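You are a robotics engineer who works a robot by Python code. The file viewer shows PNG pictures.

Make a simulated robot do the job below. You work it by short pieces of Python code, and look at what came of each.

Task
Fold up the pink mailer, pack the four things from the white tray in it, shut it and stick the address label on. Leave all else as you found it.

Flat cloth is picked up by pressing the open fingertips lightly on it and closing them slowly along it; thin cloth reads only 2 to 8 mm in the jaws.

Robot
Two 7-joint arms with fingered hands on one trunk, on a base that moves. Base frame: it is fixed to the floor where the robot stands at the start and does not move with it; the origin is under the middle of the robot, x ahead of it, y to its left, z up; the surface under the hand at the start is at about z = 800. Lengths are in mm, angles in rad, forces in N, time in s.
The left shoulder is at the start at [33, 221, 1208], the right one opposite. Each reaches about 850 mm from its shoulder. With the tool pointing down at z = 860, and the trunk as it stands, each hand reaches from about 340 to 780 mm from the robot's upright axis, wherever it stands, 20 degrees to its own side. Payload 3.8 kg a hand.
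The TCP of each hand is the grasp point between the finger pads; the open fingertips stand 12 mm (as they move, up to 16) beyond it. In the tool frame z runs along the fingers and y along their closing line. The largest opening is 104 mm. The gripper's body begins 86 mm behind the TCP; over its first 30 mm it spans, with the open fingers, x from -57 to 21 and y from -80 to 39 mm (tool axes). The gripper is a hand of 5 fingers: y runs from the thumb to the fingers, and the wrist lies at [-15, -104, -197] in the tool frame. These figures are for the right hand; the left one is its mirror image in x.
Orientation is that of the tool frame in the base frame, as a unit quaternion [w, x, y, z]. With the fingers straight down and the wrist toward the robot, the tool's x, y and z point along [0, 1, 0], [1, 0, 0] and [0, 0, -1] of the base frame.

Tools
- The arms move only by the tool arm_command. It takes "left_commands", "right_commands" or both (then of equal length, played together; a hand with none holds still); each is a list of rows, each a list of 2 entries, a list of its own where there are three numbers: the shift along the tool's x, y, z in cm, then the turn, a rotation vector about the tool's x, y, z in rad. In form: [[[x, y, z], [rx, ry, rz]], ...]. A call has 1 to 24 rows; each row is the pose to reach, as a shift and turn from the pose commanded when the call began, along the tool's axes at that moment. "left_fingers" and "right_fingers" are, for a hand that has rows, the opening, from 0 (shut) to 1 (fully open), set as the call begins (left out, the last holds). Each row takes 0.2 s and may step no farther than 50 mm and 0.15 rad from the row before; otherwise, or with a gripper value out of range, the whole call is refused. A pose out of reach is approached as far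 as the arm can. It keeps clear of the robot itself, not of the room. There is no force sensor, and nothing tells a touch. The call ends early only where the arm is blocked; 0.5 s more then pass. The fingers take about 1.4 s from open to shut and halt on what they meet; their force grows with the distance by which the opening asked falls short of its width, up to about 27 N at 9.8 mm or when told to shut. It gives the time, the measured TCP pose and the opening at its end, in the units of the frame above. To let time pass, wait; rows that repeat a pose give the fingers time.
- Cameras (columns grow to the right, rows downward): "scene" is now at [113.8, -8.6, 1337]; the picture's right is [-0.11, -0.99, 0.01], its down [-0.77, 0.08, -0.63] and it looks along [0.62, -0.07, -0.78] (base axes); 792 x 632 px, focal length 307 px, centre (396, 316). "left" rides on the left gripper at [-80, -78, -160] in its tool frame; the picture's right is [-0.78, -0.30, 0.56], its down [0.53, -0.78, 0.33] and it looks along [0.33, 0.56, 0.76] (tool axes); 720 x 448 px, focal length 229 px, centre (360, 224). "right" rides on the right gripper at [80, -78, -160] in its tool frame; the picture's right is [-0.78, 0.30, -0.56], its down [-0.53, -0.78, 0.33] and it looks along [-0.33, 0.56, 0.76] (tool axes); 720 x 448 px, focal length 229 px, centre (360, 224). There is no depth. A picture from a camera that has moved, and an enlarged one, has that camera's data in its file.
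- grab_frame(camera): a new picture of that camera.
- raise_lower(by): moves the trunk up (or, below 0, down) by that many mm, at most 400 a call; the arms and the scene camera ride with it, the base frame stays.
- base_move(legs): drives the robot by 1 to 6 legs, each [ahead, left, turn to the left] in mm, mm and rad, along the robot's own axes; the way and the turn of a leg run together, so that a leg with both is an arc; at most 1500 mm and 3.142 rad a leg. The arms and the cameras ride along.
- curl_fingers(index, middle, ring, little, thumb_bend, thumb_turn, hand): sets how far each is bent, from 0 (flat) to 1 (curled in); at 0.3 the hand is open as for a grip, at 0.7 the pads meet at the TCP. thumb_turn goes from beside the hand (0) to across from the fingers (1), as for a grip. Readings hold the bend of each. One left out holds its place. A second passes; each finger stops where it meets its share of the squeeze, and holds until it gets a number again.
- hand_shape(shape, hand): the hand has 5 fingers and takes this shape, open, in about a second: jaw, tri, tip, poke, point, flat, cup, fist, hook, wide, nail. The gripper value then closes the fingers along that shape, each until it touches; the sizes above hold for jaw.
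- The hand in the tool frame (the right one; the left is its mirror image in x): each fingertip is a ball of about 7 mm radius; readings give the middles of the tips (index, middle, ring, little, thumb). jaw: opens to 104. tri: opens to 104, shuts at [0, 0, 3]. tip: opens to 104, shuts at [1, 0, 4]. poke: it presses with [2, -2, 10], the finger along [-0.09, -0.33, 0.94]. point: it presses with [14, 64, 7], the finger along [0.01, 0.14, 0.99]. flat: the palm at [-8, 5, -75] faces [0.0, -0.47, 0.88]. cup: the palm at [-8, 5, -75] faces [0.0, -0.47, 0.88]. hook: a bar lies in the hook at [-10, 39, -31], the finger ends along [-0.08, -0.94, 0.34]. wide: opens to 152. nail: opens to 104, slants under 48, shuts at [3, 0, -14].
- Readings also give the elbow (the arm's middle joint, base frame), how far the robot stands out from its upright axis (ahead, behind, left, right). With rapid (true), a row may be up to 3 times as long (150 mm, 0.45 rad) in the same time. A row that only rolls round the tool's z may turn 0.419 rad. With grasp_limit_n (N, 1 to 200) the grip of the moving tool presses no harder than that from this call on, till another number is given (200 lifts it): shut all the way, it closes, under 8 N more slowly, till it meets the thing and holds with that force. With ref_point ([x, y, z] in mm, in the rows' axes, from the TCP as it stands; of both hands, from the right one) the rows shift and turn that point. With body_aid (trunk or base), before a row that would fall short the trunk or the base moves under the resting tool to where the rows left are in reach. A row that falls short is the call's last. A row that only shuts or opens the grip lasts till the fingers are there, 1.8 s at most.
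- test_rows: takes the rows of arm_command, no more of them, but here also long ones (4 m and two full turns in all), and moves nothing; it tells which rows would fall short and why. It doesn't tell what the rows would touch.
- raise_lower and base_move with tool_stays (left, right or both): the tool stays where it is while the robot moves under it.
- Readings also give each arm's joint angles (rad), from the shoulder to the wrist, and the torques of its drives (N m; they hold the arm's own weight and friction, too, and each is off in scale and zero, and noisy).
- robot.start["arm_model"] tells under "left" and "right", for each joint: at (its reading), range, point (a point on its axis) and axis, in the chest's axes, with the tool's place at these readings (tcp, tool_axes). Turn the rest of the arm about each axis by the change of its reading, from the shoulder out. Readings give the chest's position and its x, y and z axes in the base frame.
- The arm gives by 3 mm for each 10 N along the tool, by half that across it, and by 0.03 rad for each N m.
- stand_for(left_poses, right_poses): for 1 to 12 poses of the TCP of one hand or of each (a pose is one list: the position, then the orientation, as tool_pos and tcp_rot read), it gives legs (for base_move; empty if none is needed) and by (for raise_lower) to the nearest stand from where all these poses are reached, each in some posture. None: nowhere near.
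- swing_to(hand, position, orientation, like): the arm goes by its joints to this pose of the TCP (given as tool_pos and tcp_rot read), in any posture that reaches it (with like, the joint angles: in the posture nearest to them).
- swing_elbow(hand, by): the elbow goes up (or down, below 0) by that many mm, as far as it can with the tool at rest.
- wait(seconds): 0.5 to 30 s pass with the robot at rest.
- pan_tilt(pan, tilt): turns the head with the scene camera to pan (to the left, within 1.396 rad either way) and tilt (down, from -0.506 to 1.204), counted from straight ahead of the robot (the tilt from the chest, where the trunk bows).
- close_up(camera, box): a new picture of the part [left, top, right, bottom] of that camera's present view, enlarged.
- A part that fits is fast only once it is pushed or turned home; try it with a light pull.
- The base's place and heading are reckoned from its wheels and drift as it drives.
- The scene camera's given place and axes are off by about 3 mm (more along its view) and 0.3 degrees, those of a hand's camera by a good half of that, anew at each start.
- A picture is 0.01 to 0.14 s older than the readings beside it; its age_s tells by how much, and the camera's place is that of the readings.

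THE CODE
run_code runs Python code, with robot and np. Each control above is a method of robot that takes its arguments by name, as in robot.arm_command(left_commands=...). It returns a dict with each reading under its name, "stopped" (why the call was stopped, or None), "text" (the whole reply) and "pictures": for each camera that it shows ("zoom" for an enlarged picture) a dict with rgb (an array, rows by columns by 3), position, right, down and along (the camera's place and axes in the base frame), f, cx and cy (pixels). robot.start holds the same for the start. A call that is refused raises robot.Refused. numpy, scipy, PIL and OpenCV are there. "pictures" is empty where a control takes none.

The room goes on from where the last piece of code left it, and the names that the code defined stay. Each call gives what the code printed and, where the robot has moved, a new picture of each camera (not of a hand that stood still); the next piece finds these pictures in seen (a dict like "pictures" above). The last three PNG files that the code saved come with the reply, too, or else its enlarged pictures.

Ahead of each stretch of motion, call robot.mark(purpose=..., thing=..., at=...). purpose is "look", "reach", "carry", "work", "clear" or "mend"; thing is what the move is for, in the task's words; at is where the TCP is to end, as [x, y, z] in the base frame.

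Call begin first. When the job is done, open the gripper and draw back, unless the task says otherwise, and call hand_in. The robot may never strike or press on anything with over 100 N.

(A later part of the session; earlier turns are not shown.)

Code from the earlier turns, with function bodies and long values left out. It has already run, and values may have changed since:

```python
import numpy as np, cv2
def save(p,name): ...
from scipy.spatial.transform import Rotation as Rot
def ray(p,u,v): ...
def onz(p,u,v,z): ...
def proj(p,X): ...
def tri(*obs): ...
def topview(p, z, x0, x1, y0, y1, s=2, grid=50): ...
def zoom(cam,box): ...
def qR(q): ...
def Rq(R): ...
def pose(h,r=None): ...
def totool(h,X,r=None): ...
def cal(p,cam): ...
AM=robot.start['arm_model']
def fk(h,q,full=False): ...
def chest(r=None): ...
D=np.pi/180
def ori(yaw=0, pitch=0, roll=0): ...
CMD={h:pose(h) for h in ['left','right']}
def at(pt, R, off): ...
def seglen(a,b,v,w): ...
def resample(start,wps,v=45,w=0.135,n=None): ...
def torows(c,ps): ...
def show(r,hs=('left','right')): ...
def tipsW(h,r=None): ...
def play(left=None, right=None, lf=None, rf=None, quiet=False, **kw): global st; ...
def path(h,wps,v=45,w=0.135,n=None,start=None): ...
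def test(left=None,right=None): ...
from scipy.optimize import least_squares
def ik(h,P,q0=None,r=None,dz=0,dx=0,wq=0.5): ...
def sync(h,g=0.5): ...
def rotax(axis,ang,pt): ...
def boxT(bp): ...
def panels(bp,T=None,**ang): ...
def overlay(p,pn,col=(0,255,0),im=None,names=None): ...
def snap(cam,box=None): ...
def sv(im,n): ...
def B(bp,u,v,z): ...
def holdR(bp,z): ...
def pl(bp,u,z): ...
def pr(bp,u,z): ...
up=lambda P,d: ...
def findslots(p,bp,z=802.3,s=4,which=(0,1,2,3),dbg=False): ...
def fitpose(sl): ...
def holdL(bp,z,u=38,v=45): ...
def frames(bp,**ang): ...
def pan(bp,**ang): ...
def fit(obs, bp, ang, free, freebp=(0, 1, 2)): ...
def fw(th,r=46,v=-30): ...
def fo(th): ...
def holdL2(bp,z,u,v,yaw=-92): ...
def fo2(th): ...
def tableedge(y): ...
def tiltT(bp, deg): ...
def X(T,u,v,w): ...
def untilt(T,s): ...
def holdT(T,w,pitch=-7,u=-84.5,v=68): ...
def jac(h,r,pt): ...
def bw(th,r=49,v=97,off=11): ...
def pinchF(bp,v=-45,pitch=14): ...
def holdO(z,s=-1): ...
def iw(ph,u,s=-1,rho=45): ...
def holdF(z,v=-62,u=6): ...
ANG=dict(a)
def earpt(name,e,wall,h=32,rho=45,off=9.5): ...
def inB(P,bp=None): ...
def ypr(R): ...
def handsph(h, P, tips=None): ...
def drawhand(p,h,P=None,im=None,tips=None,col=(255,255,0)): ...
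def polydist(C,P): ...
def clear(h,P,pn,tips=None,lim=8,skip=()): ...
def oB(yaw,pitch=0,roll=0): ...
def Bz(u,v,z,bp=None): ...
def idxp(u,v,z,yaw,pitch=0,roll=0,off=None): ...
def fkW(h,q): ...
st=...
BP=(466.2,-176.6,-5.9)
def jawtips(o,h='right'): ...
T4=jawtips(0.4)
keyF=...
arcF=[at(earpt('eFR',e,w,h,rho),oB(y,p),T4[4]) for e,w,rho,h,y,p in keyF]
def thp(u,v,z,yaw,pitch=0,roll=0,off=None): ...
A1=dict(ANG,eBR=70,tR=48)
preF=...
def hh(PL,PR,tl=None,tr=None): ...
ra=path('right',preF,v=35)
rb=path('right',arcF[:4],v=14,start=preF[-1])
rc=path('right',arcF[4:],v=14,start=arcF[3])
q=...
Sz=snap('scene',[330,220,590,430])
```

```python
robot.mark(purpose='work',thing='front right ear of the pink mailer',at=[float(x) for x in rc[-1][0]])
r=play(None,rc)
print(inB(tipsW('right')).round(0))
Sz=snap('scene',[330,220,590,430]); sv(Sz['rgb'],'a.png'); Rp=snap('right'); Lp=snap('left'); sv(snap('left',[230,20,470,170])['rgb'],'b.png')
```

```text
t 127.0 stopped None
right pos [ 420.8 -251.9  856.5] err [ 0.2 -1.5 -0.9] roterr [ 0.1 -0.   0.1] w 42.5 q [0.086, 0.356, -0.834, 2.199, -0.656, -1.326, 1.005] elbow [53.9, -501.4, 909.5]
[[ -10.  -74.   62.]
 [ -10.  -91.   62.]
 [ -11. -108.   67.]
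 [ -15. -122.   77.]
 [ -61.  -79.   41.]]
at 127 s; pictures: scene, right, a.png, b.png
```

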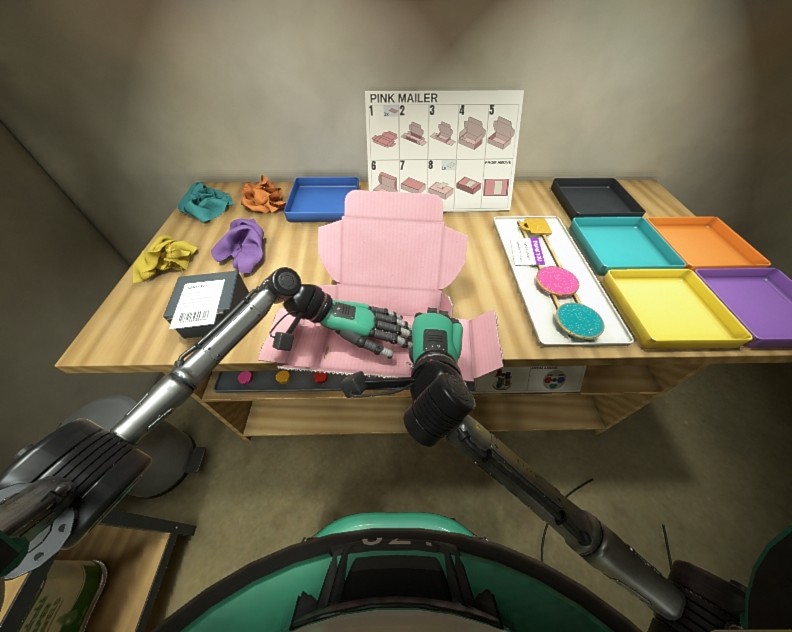

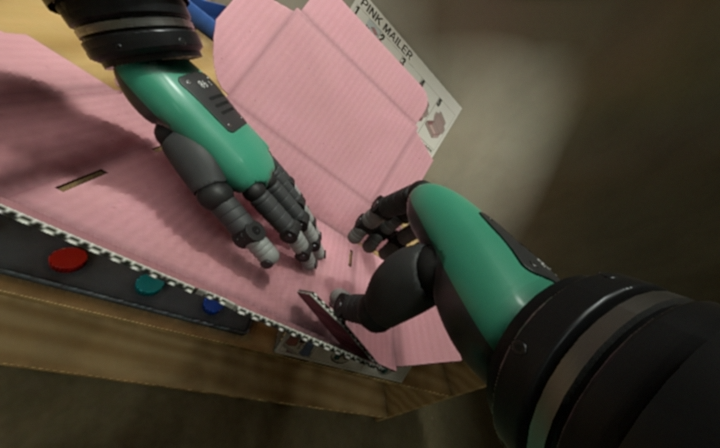

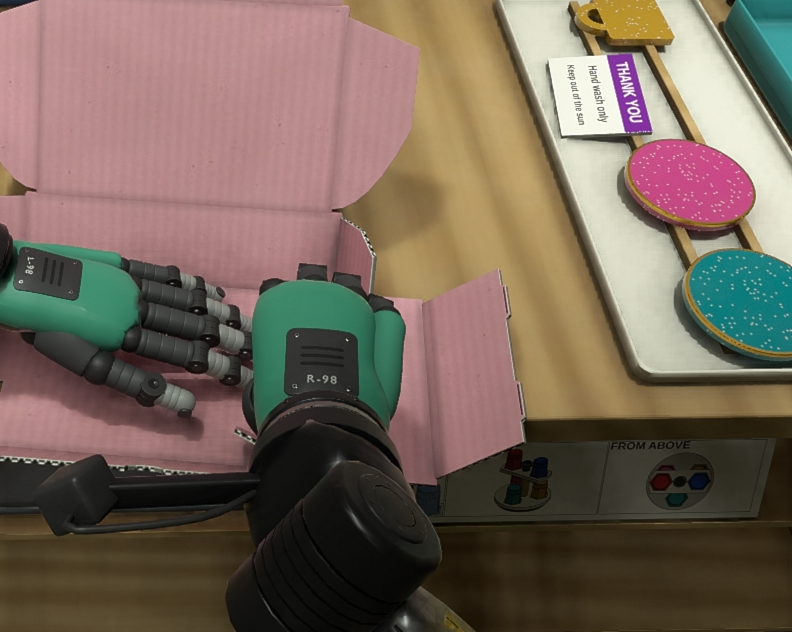

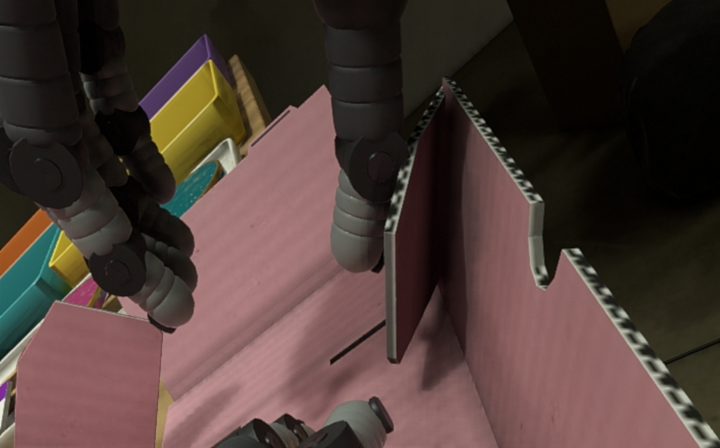

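```python
def owpt(ph,u,r=50,off=9.5,s=-1): return Bz(u,s*(116+r*np.cos(ph*D)+off*np.sin(ph*D)),r*np.sin(ph*D)-off*np.cos(ph*D))
def solve_off(h,fun,pn,tips,lo=5,hi=40,target=-0.8,part='thumb'):
    def f(o):
        C,Rr,N=handsph(h,fun(o),tips); m=np.array([n.startswith(part) for n in N]); 
        return min((polydist(C[m],Q)-Rr[m]-1.4).min() for Q in pn)-target
    o=hi
    while o>lo and f(o)>0: o-=0.5
    return o
T8=jawtips(0.8)
A2=dict(ANG,eBR=70,eFR=73,tR=48)
keyO=[(0,-60,32,50),(22,-60,36,52),(42,-56,45,55),(60,-44,55,58),(76,-30,62,60),(91,-20,66,60)]
arcO=[]
for ph,u,y,p in keyO:
    e=max(0,ph-20)*0+0
    A=dict(A2,oR=ph); 
    if ph>65: A.update(eBR=max(70,ph),eFR=max(73,ph))
    pn=pan(BP,**A); fun=lambda o:at(owpt(ph,u,48,o),oB(y,p),T8[4])
    o=solve_off('right',fun,[pn['oR']],T8); P=fun(o); arcO.append(P)
    C,Rr,N=handsph('right',P,T8); low=(C[:,2]-Rr); on=C[:,0]+Rr>tableedge(C[:,1])
    print(ph,o,inB(P[0]+T8[[4,0]]@P[1].T).round(0).tolist(),clear('right',P,pn,T8,lim=10),'lowest over table',low[on].min().round(0),hh(pose('left'),P,None,T8))
preO=[thp(-42,-112,66,2,24),thp(-70,-150,85,18,26),at(Bz(-100,-172,45),oB(30,38),T8[4]),at(Bz(-96,-166,-14),oB(32,48),T8[4]),(arcO[0][0]+[0,0,-5],arcO[0][1])]
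for P,t in zip(preO,(T4,T4,T8,T8,T8)): print(inB(P[0]+t[[4,0]]@P[1].T).round(0).tolist(),clear('right',P,pan(BP,**A2),t))
ra=path('right',preO,v=40); rb=path('right',arcO,v=18,start=preO[-1]); print(len(ra),len(rb))
print(robot.test_rows(right_commands=torows(CMD['right'],ra+rb))['text'])
q=None
for P in ra+rb:
    q,e,pts=ik('right',P,q); print(q.round(2),round(e,1),pts[3].round(0),pts[5].round(0))
```

```text
0 35.0 [[-60.0, -164.0, -35.0], [-9.0, -125.0, 40.0]] {'eFR': ('index', -6.9), 'oR': ('thumb', -1.0), 'tR': ('thumb', 2.6), 'iR': ('thumb', 5.2)} lowest over table 834.0 ('middleT', 'indexT', 56.3)
22 21.5 [[-60.0, -169.0, -2.0], [-14.0, -128.0, 75.0]] {'oR': ('thumb', -1.0), 'tR': ('thumb', 0.2), 'iR': ('thumb', 2.6)} lowest over table 870.0 ('middle', 'indexT', 80.5)
42 11.5 [[-56.0, -159.0, 24.0], [-20.0, -115.0, 103.0]] {'oR': ('thumb', -1.2), 'tR': ('thumb', -1.2), 'iR': ('thumb', 1.8)} lowest over table 898.0 ('index', 'indexT', 92.6)
60 7.5 [[-44.0, -146.0, 38.0], [-19.0, -100.0, 121.0]] {'oR': ('thumbT', -1.2), 'tR': ('thumb', 0.9), 'iR': ('ringT', 4.4)} lowest over table 915.0 ('indexT', 'thumbT', 83.1)
76 7.5 [[-30.0, -135.0, 45.0], [-12.0, -88.0, 129.0]] {'eFR': ('thumbT', -0.2), 'oR': ('thumbT', -1.2), 'tR': ('thumb', 3.5), 'iR': ('thumb', 9.8)} lowest over table 840.0 ('indexT', 'thumbT', 71.7)
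91 7.5 [[-20.0, -123.0, 48.0], [-5.0, -75.0, 133.0]] {'eFR': ('thumbT', 2.6), 'oR': ('thumbT', -1.2), 'tR': ('thumbT', 5.0)} lowest over table 843.0 ('indexT', 'thumbT', 61.2)
[[-42.0, -112.0, 66.0], [10.0, -104.0, 88.0]] {'eFR': ('thumbT', 6.8)}
[[-70.0, -150.0, 85.0], [-23.0, -128.0, 109.0]] {}
[[-100.0, -172.0, 45.0], [-35.0, -128.0, 105.0]] {}
[[-96.0, -166.0, -14.0], [-43.0, -126.0, 58.0]] {'eFR': ('index', -7.3)}
[[-60.0, -164.0, -40.0], [-9.0, -125.0, 35.0]] {'eFR': ('index', -8.4), 'oR': ('thumb', 1.4), 'tR': ('thumb', 5.1), 'iR': ('palm', 2.8)}
8 8
every row is in reach
right fingertips at the last pose, as now bent (base frame): [[449.0, -259.0, 917.0], [463.0, -267.0, 917.0], [477.0, -278.0, 920.0], [484.0, -294.0, 926.0], [438.0, -287.0, 869.0]]
[ 0.11  0.44 -0.74  2.27 -0.51 -1.31  0.94] 0.0 [  61. -527.  920.] [ 259. -282. 1016.]
[ 0.06  0.58 -0.68  2.37 -0.38 -1.21  0.91] 0.0 [  52. -567.  939.] [ 249. -318. 1025.]
[-0.    0.76 -0.6   2.46 -0.25 -1.07  0.9 ] 0.0 [  39. -612.  969.] [ 236. -355. 1032.]
[-0.13  0.9  -0.53  2.48 -0.29 -0.85  0.98] 0.0 [  18. -641.  999.] [ 222. -382. 1015.]
[-0.31  0.94 -0.42  2.44 -0.46 -0.59  1.09] 0.0 [ -11. -650. 1014.] [ 209. -406.  987.]
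[-0.49  0.75 -0.28  2.33 -0.67 -0.27  1.11] 0.0 [ -62. -614.  994.] [ 200. -422.  941.]
[-0.56  0.4  -0.17  2.13 -0.73  0.13  0.92] 0.0 [-105. -531.  960.] [ 197. -427.  878.]
[-0.43  0.33 -0.17  1.97 -0.72  0.22  0.9 ] 0.0 [ -79. -512.  938.] [ 227. -430.  849.]
[-0.44  0.38 -0.17  2.01 -0.71  0.2   0.93] 0.0 [ -77. -527.  943.] [ 229. -435.  862.]
[-0.44  0.44 -0.16  2.05 -0.69  0.21  0.96] 0.0 [ -75. -541.  949.] [ 230. -443.  874.]
[-0.43  0.5  -0.16  2.07 -0.67  0.24  1.  ] 0.0 [ -67. -558.  954.] [ 237. -452.  884.]
[-0.39  0.57 -0.17  2.07 -0.65  0.29  1.04] 0.0 [ -53. -575.  959.] [ 248. -461.  893.]
[-0.32  0.63 -0.2   2.03 -0.63  0.38  1.09] 0.0 [ -33. -589.  962.] [ 268. -470.  897.]
[-0.22  0.67 -0.24  1.97 -0.62  0.49  1.14] 0.0 [  -8. -598.  962.] [ 293. -478.  899.]
[-0.09  0.68 -0.29  1.88 -0.61  0.6   1.19] 0.0 [  22. -600.  960.] [ 323. -482.  899.]
[ 0.02  0.69 -0.36  1.82 -0.63  0.65  1.24] 0.0 [  46. -599.  959.] [ 347. -478.  903.]
at 127 s; pictures: scene
```

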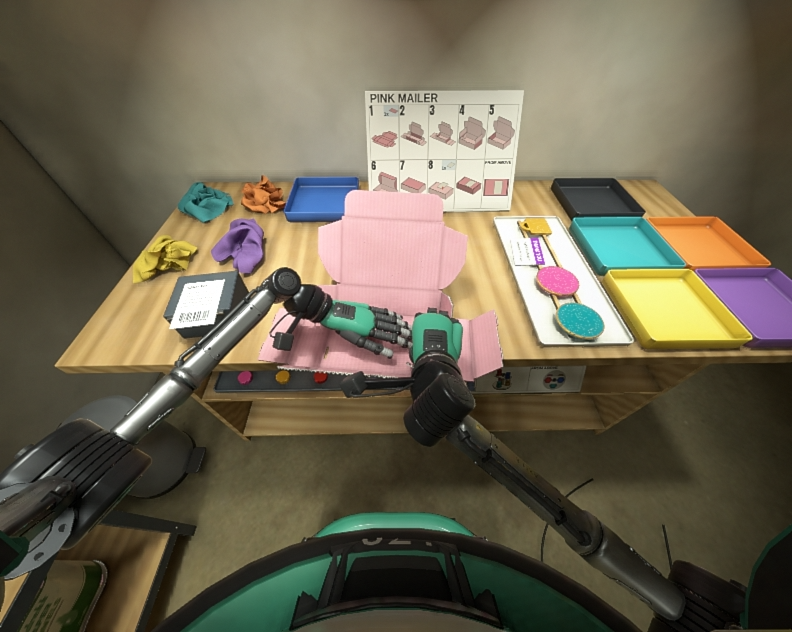

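```python
T9=jawtips(0.9)
keyO=[(0,-58,54,70,56),(20,-58,54,70,57),(40,-52,52,70,58),(58,-40,50,70,60),(75,-28,48,70,60),(91,-20,46,70,60)]
arcO=[]
for ph,u,r_,y,p in keyO:
    A=dict(A2,oR=ph); 
    if ph>65: A.update(eBR=max(70,ph),eFR=max(73,ph))
    pn=pan(BP,**A); fun=lambda o:at(owpt(ph,u,r_,o),oB(y,p),T9[4])
    o=solve_off('right',fun,[pn['oR']],T9); P=fun(o); arcO.append(P)
    C,Rr,N=handsph('right',P,T9); low=(C[:,2]-Rr); on=C[:,0]+Rr>tableedge(C[:,1])
    print(ph,o,inB(P[0]+T9[[4,0]]@P[1].T).round(0).tolist(),clear('right',P,pn,T9,lim=10),'lowest over table',low[on].min().round(0),hh(pose('left'),P,None,T9))
    if ph==0:
        for t in (55,60,65,70): print('  tR',t,clear('right',P,pan(BP,**dict(A,tR=t)),T9,lim=3))
        m=low<802; print('  gap to table edge',(tableedge(C[m,1])-C[m,0]-Rr[m]).min().round(1))
preO=[thp(-42,-112,68,6,22),thp(-45,-170,95,35,22),at(Bz(-56,-232,70),oB(62,36),T9[4]),at(Bz(-59,-215,0),oB(70,52),T9[4]),(arcO[0][0]+[0,-10,-3],arcO[0][1])]
for P,t in zip(preO,(T4,T4,T9,T9,T9)): print(inB(P[0]+t[[4,0]]@P[1].T).round(0).tolist(),clear('right',P,pan(BP,**A2),t))
ra=path('right',preO,v=40); rb=path('right',arcO,v=16,start=preO[-1]); print(len(ra),len(rb))
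print(robot.test_rows(right_commands=torows(CMD['right'],ra+rb))['text'])
q=None
for P in ra+rb:
    q,e,pts=ik('right',P,q); print(q.round(2),round(e,1),pts[3].round(0),pts[5].round(0))
```

```text
0 19.0 [[-58.0, -170.0, -19.0], [-43.0, -110.0, 70.0]] {'eFR': ('index', 7.0), 'oR': ('thumb', -0.9), 'tR': ('thumb', -1.9), 'iR': ('thumb', -7.8)} lowest over table 865.0 ('index', 'middleT', 69.7)
  tR 55 {'oR': ('thumb', -0.9), 'tR': ('thumb', -1.4), 'iR': ('thumb', -6.0)}
  tR 60 {'oR': ('thumb', -0.9), 'tR': ('thumb', -1.1), 'iR': ('thumb', -3.1)}
  tR 65 {'oR': ('thumb', -0.9), 'tR': ('thumb', -0.9), 'iR': ('thumb', 0.0)}
  tR 70 {'oR': ('thumb', -0.9), 'tR': ('thumb', -0.9), 'iR': ('thumb', 0.5)}
  gap to table edge 24.0
20 11.5 [[-58.0, -171.0, 8.0], [-43.0, -112.0, 98.0]] {'oR': ('thumb', -1.1), 'tR': ('thumb', -1.1), 'iR': ('thumb', 0.3)} lowest over table 893.0 ('index', 'middleT', 90.7)
40 9.0 [[-52.0, -162.0, 27.0], [-38.0, -105.0, 118.0]] {'oR': ('thumb', -1.0), 'tR': ('thumb', -1.0), 'iR': ('thumb', 2.9)} lowest over table 913.0 ('indexT', 'thumbT', 97.2)
58 7.5 [[-40.0, -149.0, 38.0], [-27.0, -95.0, 132.0]] {'oR': ('thumbT', -1.2), 'tR': ('thumb', 0.4), 'iR': ('thumb', 6.2)} lowest over table 919.0 ('indexT', 'thumbT', 84.4)
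75 7.5 [[-28.0, -136.0, 44.0], [-15.0, -82.0, 138.0]] {'eFR': ('thumbT', -0.9), 'oR': ('thumbT', -1.2), 'tR': ('thumb', 3.3), 'iR': ('thumb', 9.5)} lowest over table 839.0 ('indexT', 'thumbT', 71.9)
91 7.5 [[-20.0, -123.0, 46.0], [-7.0, -69.0, 140.0]] {'eFR': ('thumbT', 2.6), 'oR': ('thumbT', -1.2), 'tR': ('thumb', 6.3)} lowest over table 841.0 ('indexT', 'thumbT', 60.2)
[[-42.0, -112.0, 68.0], [10.0, -101.0, 88.0]] {'eFR': ('thumbT', 7.1)}
[[-45.0, -170.0, 95.0], [-5.0, -135.0, 115.0]] {}
[[-56.0, -232.0, 70.0], [-20.0, -151.0, 133.0]] {}
[[-59.0, -215.0, 0.0], [-42.0, -149.0, 85.0]] {}
[[-57.0, -180.0, -22.0], [-42.0, -120.0, 67.0]] {'eFR': ('middleT', -0.0), 'tR': ('thumb', 7.7), 'iR': ('thumb', -4.4)}
13 8
every row is in reach
right fingertips at the last pose, as now bent (base frame): [[447.0, -255.0, 919.0], [462.0, -263.0, 919.0], [476.0, -273.0, 922.0], [485.0, -288.0, 929.0], [439.0, -284.0, 872.0]]
[ 0.12  0.46 -0.73  2.28 -0.42 -1.29  0.9 ] 0.0 [  66. -534.  924.] [ 263. -289. 1021.]
[ 0.12  0.59 -0.65  2.34 -0.24 -1.2   0.83] 0.0 [  67. -568.  941.] [ 268. -324. 1032.]
[ 0.11  0.72 -0.59  2.38 -0.06 -1.09  0.78] 0.0 [  66. -603.  964.] [ 270. -356. 1039.]
[ 0.11  0.87 -0.53  2.4   0.13 -0.95  0.72] 0.0 [  65. -636.  994.] [ 275. -387. 1046.]
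[ 0.12  1.03 -0.49  2.39  0.33 -0.79  0.66] 0.0 [  67. -665. 1032.] [ 282. -417. 1052.]
[ 0.09  1.19 -0.47  2.37  0.45 -0.56  0.61] 0.0 [  63. -687. 1071.] [ 286. -446. 1046.]
[ 0.09  1.33 -0.51  2.32  0.55 -0.3   0.56] 0.0 [  62. -702. 1109.] [ 290. -475. 1035.]
[ 0.45  1.46 -0.92  2.25  0.72 -0.03  0.42] 0.0 [  73. -709. 1148.] [ 297. -503. 1023.]
[ 0.68  1.49 -1.17  2.17  0.14  0.19  0.97] 0.0 [  74. -711. 1157.] [ 306. -529. 1010.]
[ 0.61  1.45 -1.16  2.07  0.22  0.38  0.81] 0.0 [  77. -708. 1146.] [ 311. -546.  981.]
[ 0.53  1.36 -1.15  1.93  0.28  0.57  0.66] 0.0 [  84. -702. 1119.] [ 313. -554.  933.]
[ 0.49  1.25 -1.17  1.77  0.27  0.76  0.59] 0.0 [  93. -690. 1088.] [ 317. -559.  885.]
[ 0.46  1.11 -1.17  1.68  0.28  0.79  0.52] 0.0 [ 103. -671. 1054.] [ 320. -530.  851.]
[ 0.47  1.11 -1.16  1.72  0.29  0.76  0.52] 0.0 [ 103. -671. 1054.] [ 320. -520.  857.]
[ 0.47  1.14 -1.15  1.76  0.3   0.75  0.52] 0.0 [ 101. -676. 1061.] [ 320. -521.  869.]
[ 0.47  1.16 -1.14  1.79  0.32  0.73  0.53] 0.0 [ 100. -679. 1066.] [ 321. -520.  881.]
[ 0.49  1.16 -1.13  1.82  0.32  0.72  0.54] 0.0 [ 102. -679. 1068.] [ 325. -515.  891.]
[ 0.5   1.14 -1.12  1.81  0.33  0.71  0.55] 0.0 [ 106. -676. 1065.] [ 333. -509.  895.]
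[ 0.53  1.12 -1.12  1.8   0.32  0.7   0.57] 0.0 [ 112. -672. 1060.] [ 342. -501.  899.]
[ 0.56  1.09 -1.13  1.79  0.31  0.67  0.59] 0.0 [ 119. -668. 1056.] [ 352. -492.  904.]
[ 0.58  1.05 -1.13  1.78  0.3   0.64  0.6 ] 0.0 [ 127. -662. 1050.] [ 361. -481.  905.]
at 127 s; pictures: scene
```

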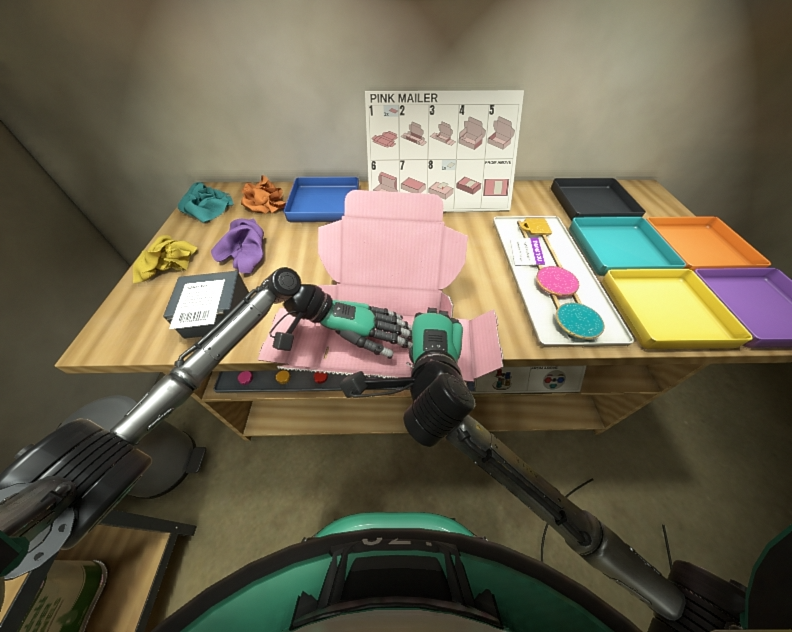

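```python
def ikn(h,P,q2=0.35,q0=None,**kw):
    c,C=chest(); c=c+np.array([kw.get('dx',0),kw.get('dy',0),kw.get('dz',0)]); p=C.T@(P[0]-c); R=C.T@P[1]; rg=np.array(AM[h]['range']); best=None
    for s5 in ([q0] if q0 is not None else [np.array([0.3,q2,-0.2,1.9,a,-1.2,b]) for a,b in ((0,0),(1.5,-0.7),(-1.2,1.0),(2.4,-1.5))]):
        def f(q):
            a,b=fk(h,q); return np.concatenate([a-p,300*Rot.from_matrix(b@R.T).as_rotvec(),[3*(q[1]-q2)],0.05*q])
        lo=rg[:,0].copy(); hi=rg[:,1].copy(); hi[5]=0
        s=least_squares(f,np.clip(s5,lo+1e-3,hi-1e-3),bounds=(lo,hi))
        if best is None or s.cost<best.cost: best=s
    a,b,pts,axs=fk(h,best.x,True)
    return best.x,float(np.linalg.norm(best.fun[:6])),pts@C.T+c
tg=at(Bz(-57,-236,45),oB(70,48),T9[4])
for q2 in (0.25,0.4,0.55):
    for P in (tg,arcO[0],arcO[-1],at(Bz(-15,-125,35),oB(80,25),T4[4]),at(Bz(-15,-125,22),oB(88,0),T4[4])):
        q,e,pts=ikn('right',P,q2); print(q2,q.round(2),round(e,1),pts[3].round(0),pts[5].round(0))
lift=[thp(-42,-112,68,6,22),thp(-48,-150,92,14,22)]
q=None
for P in path('right',lift): q,e,_=ik('right',P,q)
qn,_,_=ikn('right',tg,0.35)
for s in np.linspace(0,1,11):
    P=fkW('right',q+(qn-q)*s); print(inB(P[0]+P[1]@T9[4]).round(0),ypr(P[1]),clear('right',P,pan(BP,**A2),T9,lim=30))
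```

```text
0.25 [-0.14  0.25  0.31  1.91  1.74 -1.34 -1.36] 0.0 [  -0. -503.  913.] [ 320. -575.  944.]
0.25 [-0.15  0.25  0.09  1.71  1.93 -1.18 -1.69] 0.0 [  -3. -496.  912.] [ 320. -520.  854.]
0.25 [-0.03  0.25 -0.01  1.78  1.91 -1.05 -1.55] 0.0 [  32. -494.  908.] [ 361. -481.  905.]
0.25 [ 0.19  0.25 -0.09  1.82  1.23 -1.36 -1.09] 0.0 [  92. -492.  914.] [ 411. -451.  986.]
0.25 [ 0.39  0.25 -0.32  1.75  0.9  -1.59 -0.94] 0.0 [ 147. -485.  929.] [ 443. -376. 1024.]
0.4 [-0.18  0.4   0.23  1.91  1.87 -1.2  -1.4 ] 0.0 [  -8. -542.  929.] [ 320. -575.  944.]
0.4 [-0.15  0.4  -0.03  1.71  2.09 -1.05 -1.76] 0.0 [  -1. -535.  925.] [ 320. -520.  854.]
0.4 [-0.02  0.4  -0.12  1.78  2.08 -0.93 -1.62] 0.0 [  36. -532.  921.] [ 361. -481.  905.]
0.4 [ 0.21  0.4  -0.2   1.82  1.34 -1.23 -1.05] 0.0 [  97. -530.  927.] [ 411. -451.  986.]
0.4 [ 0.46  0.4  -0.46  1.75  1.03 -1.47 -0.85] 0.0 [ 159. -523.  946.] [ 443. -376. 1024.]
0.55 [-0.21  0.55  0.15  1.91  2.01 -1.07 -1.45] 0.0 [ -10. -578.  949.] [ 320. -575.  944.]
0.55 [-0.14  0.55 -0.15  1.71  2.27 -0.94 -1.85] 0.0 [   7. -570.  942.] [ 320. -520.  854.]
0.55 [ 0.01  0.55 -0.24  1.78  2.27 -0.82 -1.72] 0.0 [  45. -568.  939.] [ 361. -481.  905.]
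0.55 [ 0.26  0.55 -0.32  1.82  1.46 -1.09 -1.02] 0.0 [ 105. -566.  947.] [ 411. -451.  986.]
0.55 [ 0.56  0.55 -0.64  1.75  1.17 -1.33 -0.78] 0.0 [ 174. -559.  973.] [ 443. -376. 1024.]
[[ -72. -156.   83.]] [ 8.1 22.  -0. ] {}
[[ -77. -170.   63.]] [13.8 14.5 -2. ] {'eBR': ('middleT', 17.6)}
[[ -84. -182.   47.]] [20.7  8.5 -1.6] {'eFR': ('indexT', 26.2), 'eBR': ('middleT', 8.9), 'iR': ('thumbT', 22.9)}
[[ -89. -191.   36.]] [28.1  4.6  0.7] {'eFR': ('indexT', 8.8), 'eBR': ('middle', 6.9), 'iR': ('thumbT', 16.4)}
[[ -93. -198.   27.]] [35.7  3.7  4.1] {'floor': ('indexT', 25.9), 'eFR': ('indexT', 1.0), 'eBR': ('ring', 8.4), 'oR': ('middleT', 23.3), 'tR': ('thumbT', 29.5), 'iR': ('thumb', 16.8)}
[[ -95. -204.   22.]] [43.4  5.8  7.6] {'floor': ('middleT', 24.3), 'eFR': ('middleT', -6.3), 'eBR': ('ring', 12.9), 'oR': ('middleT', 21.3), 'iR': ('thumb', 16.3)}
[[ -94. -208.   20.]] [50.8 10.9 10.2] {'floor': ('middleT', 29.3), 'eFR': ('middleT', -4.4), 'eBR': ('littleT', 18.5), 'oR': ('middleT', 27.9), 'iR': ('thumb', 13.8)}
[[ -89. -211.   21.]] [57.4 18.6 10.9] {'eFR': ('middleT', -4.2), 'eBR': ('littleT', 26.7), 'iR': ('thumb', 10.0)}
[[ -82. -216.   25.]] [62.5 27.8  9.3] {'eFR': ('middleT', 0.4), 'iR': ('thumb', 5.7)}
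[[ -71. -223.   33.]] [65.  37.8  5.4] {'eFR': ('middleT', 28.7), 'iR': ('thumb', 3.1)}
[[ -57. -236.   45.]] [64.1 48.   0. ] {'iR': ('thumbT', 9.8)}
at 127 s; pictures: none, as the robot has not moved
```

```python
lift=[thp(-42,-112,68,6,22),thp(-45,-165,100,22,20),thp(-45,-215,115,42,20)]
ra=path('right',lift,v=42); q=None
for P in ra: q,e,pts=ik('right',P,q); print(q.round(2),pts[3].round(0),clear('right',P,pan(BP,**A2),T4))
tg=at(Bz(-57,-240,50),oB(70,48),T9[4]); qn,_,_=ikn('right',tg,0.35)
for q0 in (q,ikn('right',lift[-1],0.4)[0]):
  for s in np.linspace(0,1,9):
    P=fkW('right',q0+(qn-q0)*s); C,Rr,N=handsph('right',P,T9); print(inB(P[0]+P[1]@T9[4]).round(0),ypr(P[1]),clear('right',P,pan(BP,**A2),T9,lim=25))
```

```text
[ 0.13  0.47 -0.72  2.29 -0.4  -1.29  0.89] [  67. -537.  925.] {}
[ 0.12  0.62 -0.62  2.37 -0.17 -1.21  0.81] [  68. -578.  946.] {}
[ 0.11  0.79 -0.5   2.42  0.09 -1.1   0.74] [  66. -620.  978.] {}
[ 0.08  0.97 -0.41  2.43  0.31 -0.94  0.67] [  61. -656. 1018.] {}
[ 0.05  1.16 -0.34  2.41  0.53 -0.74  0.59] [  59. -686. 1067.] {}
[ 0.05  1.38 -0.32  2.37  0.78 -0.51  0.47] [  61. -707. 1128.] {}
[[ -63. -231.  107.]] [36.1 20.  -0. ] {}
[[ -51. -239.  101.]] [36.9 18.7 -0.7] {}
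[[ -44. -245.   93.]] [39.  17.6 -0.2] {}
[[ -42. -249.   84.]] [42.4 17.5  1.3] {}
[[ -43. -252.   75.]] [46.9 19.1  3.2] {}
[[ -46. -251.   67.]] [52.2 23.1  4.8] {}
[[ -50. -248.   59.]] [57.5 29.4  5.2] {'iR': ('thumbT', 22.2)}
[[ -54. -244.   53.]] [61.9 38.   3.7] {'iR': ('thumbT', 16.9)}
[[ -57. -240.   50.]] [64.1 48.   0. ] {'iR': ('thumbT', 13.2)}
[[ -63. -231.  107.]] [36.1 20.  -0. ] {}
[[ -66. -232.   93.]] [41.5 20.2  1.4] {}
[[ -68. -233.   80.]] [46.7 21.6  2.7] {}
[[ -69. -233.   70.]] [51.5 24.1  3.7] {'iR': ('thumbT', 19.4)}
[[ -69. -233.   62.]] [55.7 27.6  4.2] {'iR': ('thumbT', 13.2)}
[[ -68. -233.   56.]] [59.3 32.   4.1] {'iR': ('thumbT', 9.6)}
[[ -66. -234.   52.]] [62.  36.9  3.3] {'iR': ('thumbT', 8.7)}
[[ -62. -236.   50.]] [63.6 42.3  1.9] {'iR': ('thumbT', 10.2)}
[[ -57. -240.   50.]] [64.1 48.   0. ] {'iR': ('thumbT', 13.2)}
at 127 s; pictures: none, as the robot has not moved
```

```python
lift=[thp(-34,-112,72,6,22),thp(-36,-165,105,22,20),thp(-36,-205,120,42,20)]
ra=path('right',lift,v=42)
tg=at(Bz(-57,-244,50),oB(70,48),T9[4]); qn,_,_=ikn('right',tg,0.35)
robot.mark(purpose='reach',thing='right side wall of the pink mailer',at=[float(x) for x in tg[0]])
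r=play(None,ra,rf=0.9)
def swing(h,P,q):
    global st
    r=robot.swing_to(hand=h,position=[float(x) for x in P[0]],orientation=[float(x) for x in Rq(P[1])],like=[float(x) for x in q]); st=r; CMD[h]=P; show(r,[h]); return r
r=swing('right',tg,qn)
Sz=snap('scene',[330,220,590,430]); sv(Sz['rgb'],'a.png'); Rp=snap('right'); Lz=snap('left',[200,20,440,170]); sv(Lz['rgb'],'b.png')
```

```text
t 128.7 stopped None
right pos [ 430.4 -361.5  934.5] err [-0.1 -0.1 -0.1] roterr [ 0.1 -0.4 -0. ] w 95.8 q [0.087, 1.246, -0.311, 2.356, 0.826, -0.618, 0.353] elbow [66.1, -694.3, 1089.8]
t 131.2 stopped None
right pos [ 401.1 -381.6  893.8] err [ 1.3  0.3 -0.6] roterr [-0.1 -0.2 -0.1] w 95.8 q [-0.166, 0.347, 0.278, 1.915, 1.831, -1.264, -1.377] elbow [-5.4, -529.5, 922.1]
at 131 s; pictures: scene, right, a.png, b.png
```

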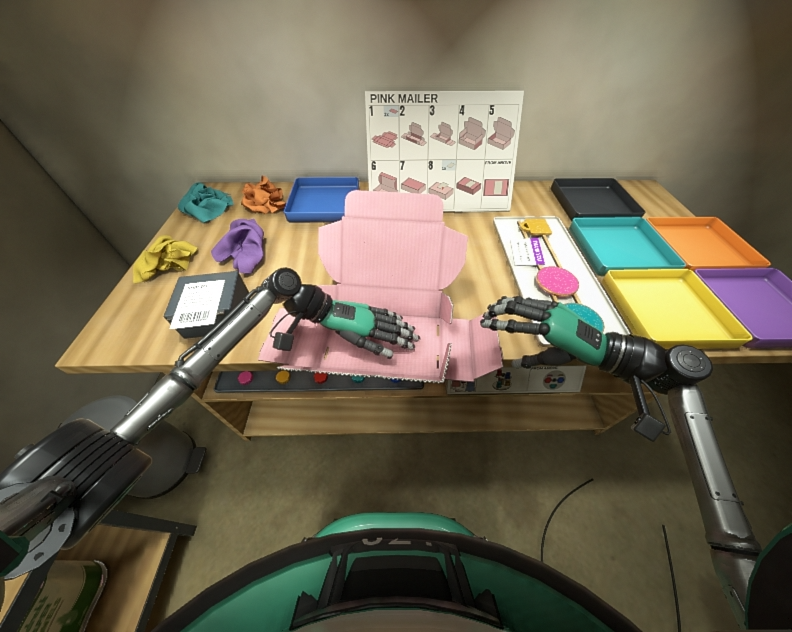

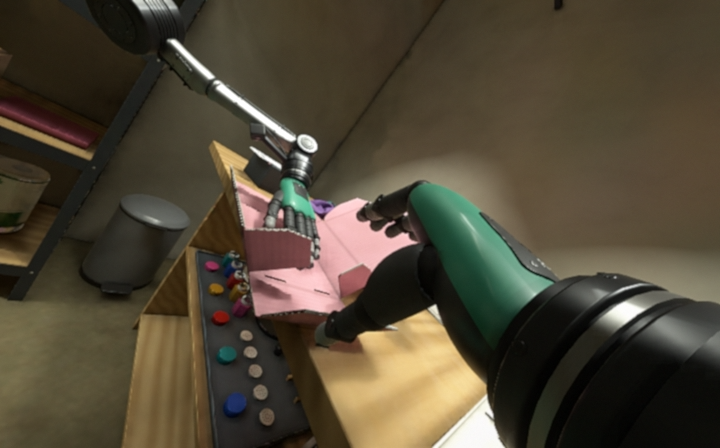

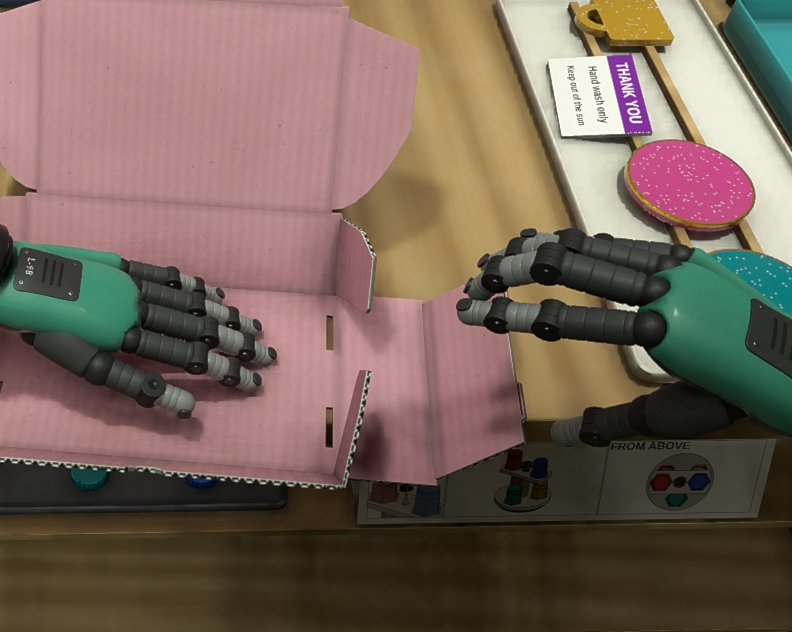

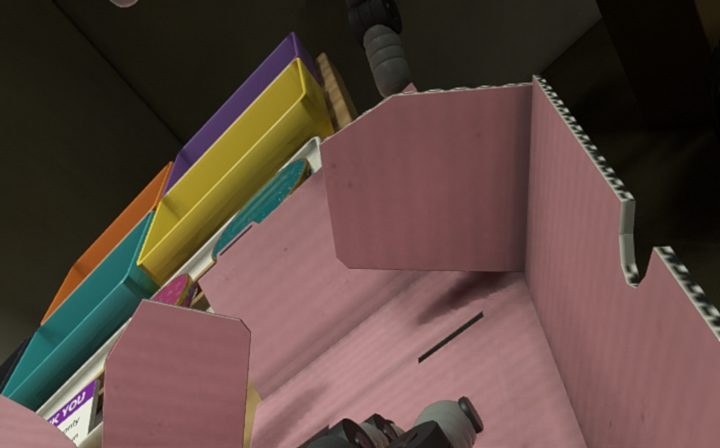

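```python
obs=[(Sz,329.5,333,'floor',37.6,-109.5),(Sz,329,427,'floor',-37.6,-109.5),(Lz,451,338,'floor',-37.6,-109.5),
     (Sz,343,218,'B',128,-112.5),(Sz,376,256,'eBR',113,-179),(Lz,142,300,'eBR',113,-179),(Lz,248,326,'eBR',77.5,-179),(Sz,369,371,'eFR',-113,-179),(Lz,322,143,'eFR',-113,-179),(Lz,337,261,'eFR',-77,-179),(Lz,537,76,'F',-130.5,-112.5),(Sz,346,488,'F',-130.5,-112.5),
     (Sz,419,49,'dR',245,-154.5),(Sz,349,7,'lid',268,-104.5),(Sz,523,442,'iR',-66,-238.5),(Lz,199,283,'iR',66,-238.5),(Sz,438,484,'oR',-72.5,-175.5)]
b2,a2=fit(obs,BP,A2,['B','eBR','eFR','lid','F','tR'])
sv(overlay(Sz,pan(b2,**a2)),'a.png'); sv(overlay(Lz,pan(b2,**a2)),'b.png')
```

```text
bp [ 465.5 -178.1   -5.2  802.3    0.     0. ] {'B': 51.7, 'eBR': 74.7, 'eFR': 80.0, 'lid': -3.1, 'F': 55.4, 'tR': 51.2} res [0.8 0.8 1.7 1.4 0.3 1.  1.  0.4 0.3 0.7 0.4 0.9 1.  1.2 0.5 1.4 1.2]
at 131 s; pictures: a.png, b.png
```

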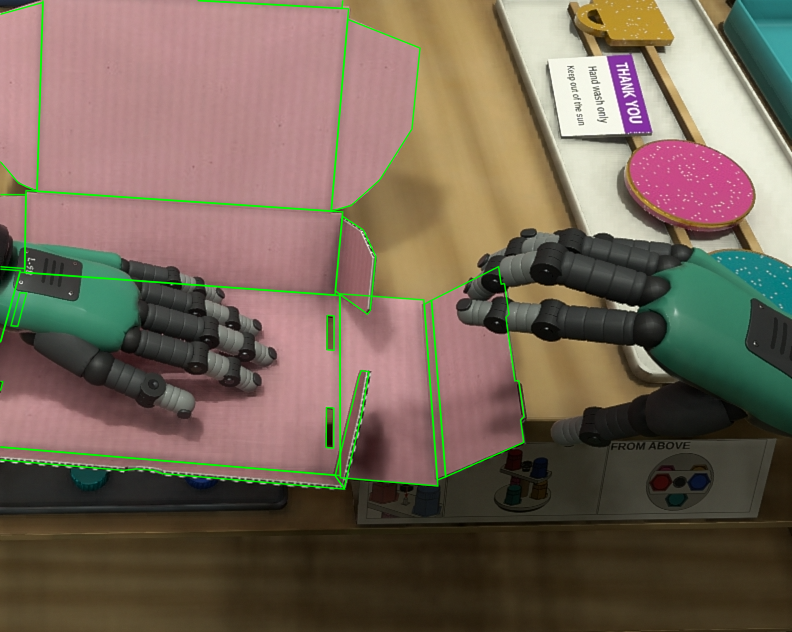

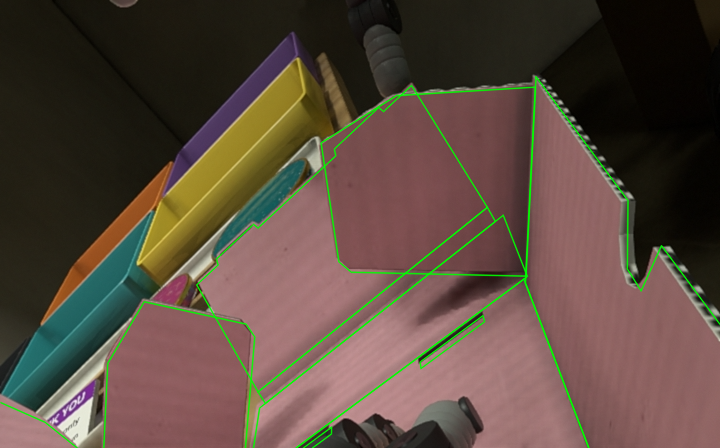

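```python
BP=(465.5,-178.1,-5.2); ANG=dict(F=55.4,B=51.7,lid=-3,eBR=75,eFR=80,tR=51)
T10=jawtips(1.0)
keyO=[(0,-58,55,70,60),(20,-58,54,70,60),(40,-52,52,70,60),(58,-38,50,70,60),(75,-22,48,70,60),(88,-12,46,70,60),(98,-8,45,70,58)]
arcO=[]
for ph,u,r_,y,p in keyO:
    A=dict(ANG,oR=ph); 
    if ph>65: A.update(eBR=max(75,ph+8),eFR=max(80,ph+8))
    pn=pan(BP,**A); fun=lambda o:at(owpt(ph,u,r_,o),oB(y,p),T10[4])
    o=solve_off('right',fun,[pn['oR']],T10); P=fun(o); arcO.append(P)
    C,Rr,N=handsph('right',P,T10); low=(C[:,2]-Rr); on=C[:,0]+Rr>tableedge(C[:,1])
    print(ph,o,inB(P[0]+T10[[4,0]]@P[1].T).round(0).tolist(),clear('right',P,pn,T10,lim=10),'lowest over table',low[on].min().round(0),hh(pose('left'),P,None,T10))
preO=[at(Bz(-59,-220,0),oB(70,57),T10[4]),(arcO[0][0]+[0,-12,-2],arcO[0][1])]
for P in preO: print(inB(P[0]+T10[[4,0]]@P[1].T).round(0).tolist(),clear('right',P,pan(BP,**ANG),T10))
ra=path('right',preO,v=25); rb=path('right',arcO[:4],v=14,start=preO[-1]); rc=path('right',arcO[4:],v=14,start=arcO[3]); print(len(ra),len(rb),len(rc))
t=robot.test_rows(right_commands=torows(CMD['right'],ra+rb+rc))['text']; print(t)
```

```text
0 18.0 [[-58.0, -171.0, -18.0], [-43.0, -112.0, 85.0]] {'eFR': ('index', 9.0), 'oR': ('thumb', -0.8), 'tR': ('thumb', -1.2), 'iR': ('thumb', -6.3)} lowest over table 879.0 ('index', 'middleT', 82.3)
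20 11.5 [[-58.0, -171.0, 8.0], [-43.0, -112.0, 110.0]] {'oR': ('thumb', -1.1), 'tR': ('thumb', -1.1), 'iR': ('thumb', 0.5)} lowest over table 905.0 ('index', 'middleT', 100.8)
40 9.0 [[-52.0, -162.0, 27.0], [-37.0, -103.0, 129.0]] {'oR': ('thumb', -1.2), 'tR': ('thumb', -1.2), 'iR': ('thumb', 2.9)} lowest over table 919.0 ('indexT', 'thumbT', 99.1)
58 7.5 [[-38.0, -149.0, 38.0], [-23.0, -90.0, 141.0]] {'oR': ('thumbT', -1.2), 'tR': ('thumb', -0.0), 'iR': ('thumb', 5.8)} lowest over table 917.0 ('indexT', 'thumbT', 85.8)
75 7.5 [[-22.0, -136.0, 44.0], [-7.0, -77.0, 147.0]] {'eFR': ('thumbT', 6.4), 'oR': ('thumbT', -1.2), 'tR': ('thumb', 2.9), 'iR': ('thumb', 9.2)} lowest over table 839.0 ('middleT', 'thumbT', 72.6)
88 7.5 [[-12.0, -125.0, 46.0], [3.0, -66.0, 148.0]] {'oR': ('thumbT', -1.2), 'tR': ('thumb', 5.5)} lowest over table 841.0 ('middleT', 'thumbT', 61.4)
98 7.5 [[-8.0, -117.0, 46.0], [8.0, -55.0, 146.0]] {'oR': ('thumbT', -1.2), 'tR': ('thumb', 7.1)} lowest over table 841.0 ('middleT', 'thumbT', 54.0)
[[-59.0, -220.0, 0.0], [-42.0, -156.0, 99.0]] {}
[[-57.0, -183.0, -20.0], [-42.0, -124.0, 83.0]] {'eFR': ('indexT', 2.4), 'iR': ('thumb', 0.2)}
4 6 4
every row is in reach
right fingertips at the last pose, as now bent (base frame): [[468.0, -235.0, 944.0], [483.0, -243.0, 943.0], [497.0, -253.0, 946.0], [505.0, -272.0, 955.0], [448.0, -291.0, 852.0]]
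at 131 s; pictures: scene
```

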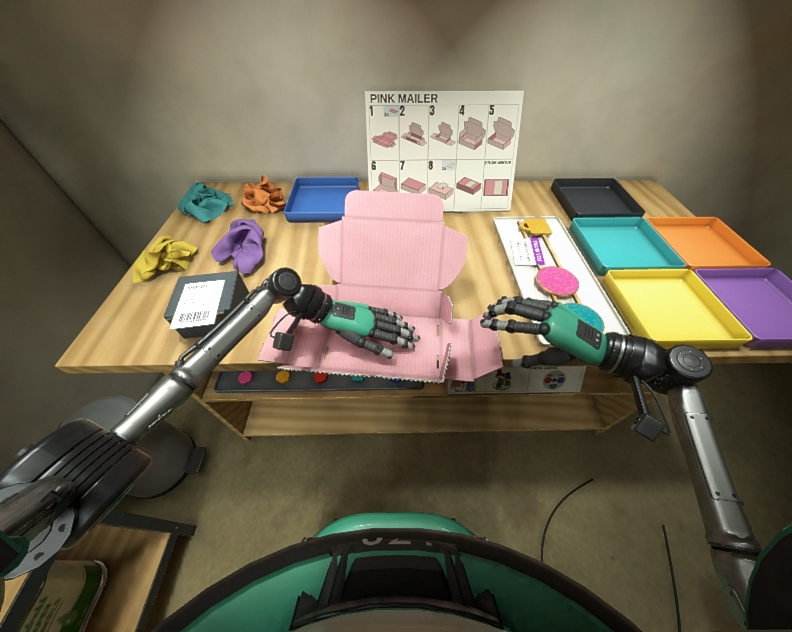

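```python
robot.mark(purpose='work',thing='right side wall of the pink mailer',at=[float(x) for x in rb[-1][0]])
r=play(None,ra+rb,rf=1.0)
print(inB(tipsW('right')).round(0))
Sz=snap('scene',[330,220,590,430]); sv(Sz['rgb'],'a.png'); Rp=snap('right'); Lz=snap('left',[200,20,440,170]); sv(Lz['rgb'],'b.png')
```

```text
t 133.7 stopped None
right pos [ 425.8 -298.1  892.3] err [-0.4 -0.8 -1.4] roterr [-0.1  0.1  0.3] w 99.0 q [-0.082, 0.246, 0.072, 1.806, 1.923, -1.138, -1.55] elbow [16.8, -496.9, 907.6]
[[ -23.  -91.  139.]
 [  -7.  -95.  139.]
 [   7. -105.  141.]
 [  15. -127.  146.]
 [ -38. -150.   38.]]
at 134 s; pictures: scene, right, a.png, b.png
```

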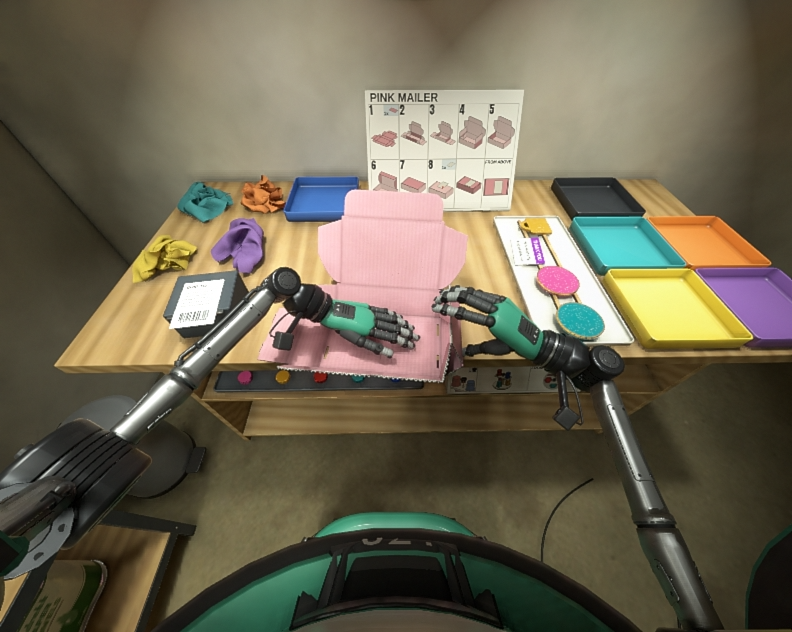

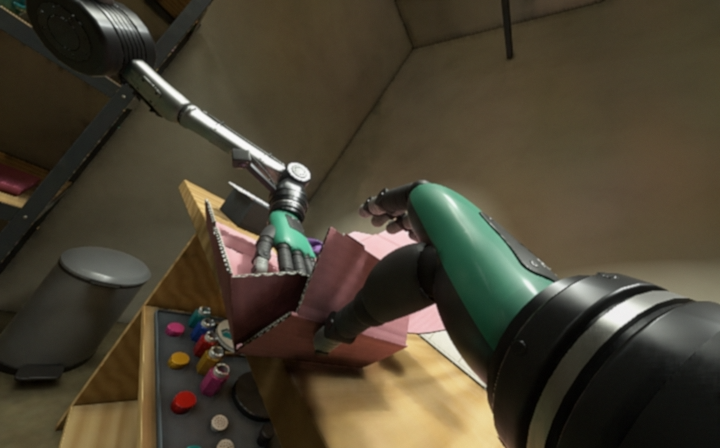

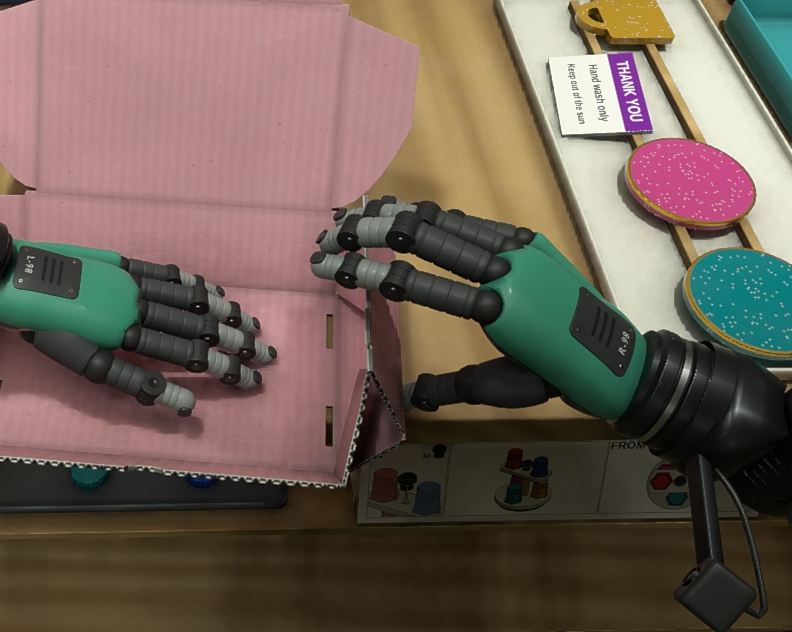

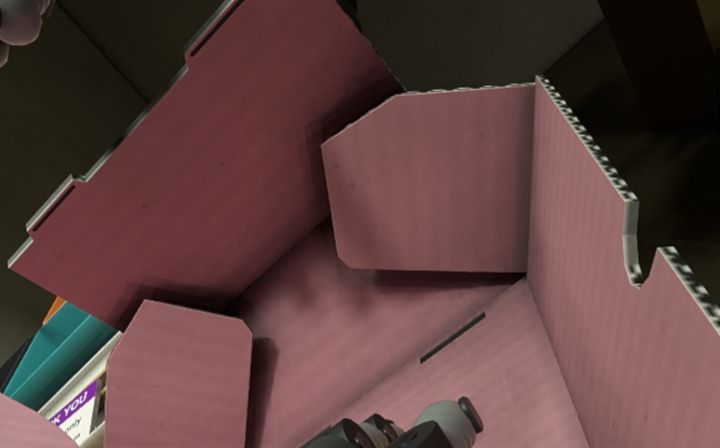

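```python
robot.mark(purpose='work',thing='right side wall of the pink mailer',at=[float(x) for x in rc[-1][0]])
r=play(None,rc)
print(inB(tipsW('right')).round(0))
Sz=snap('scene',[330,220,590,430]); sv(Sz['rgb'],'a.png'); Rz=snap('right',[160,150,460,400]); Lz=snap('left',[200,0,440,170]); sv(Lz['rgb'],'b.png'); sv(Rz['rgb'],'c.png')
```

```text
t 135.0 stopped None
right pos [ 459.9 -268.9  899.2] err [ 0.2 -2.1 -0.6] roterr [-0.3 -0.2  0.1] w 96.3 q [0.037, 0.23, -0.016, 1.754, 1.833, -1.072, -1.485] elbow [47.7, -489.8, 904.0]
[[   9.  -57.  145.]
 [  25.  -61.  145.]
 [  39.  -71.  147.]
 [  46.  -91.  154.]
 [  -7. -120.   46.]]
at 135 s; pictures: scene, right, a.png, b.png, c.png
```

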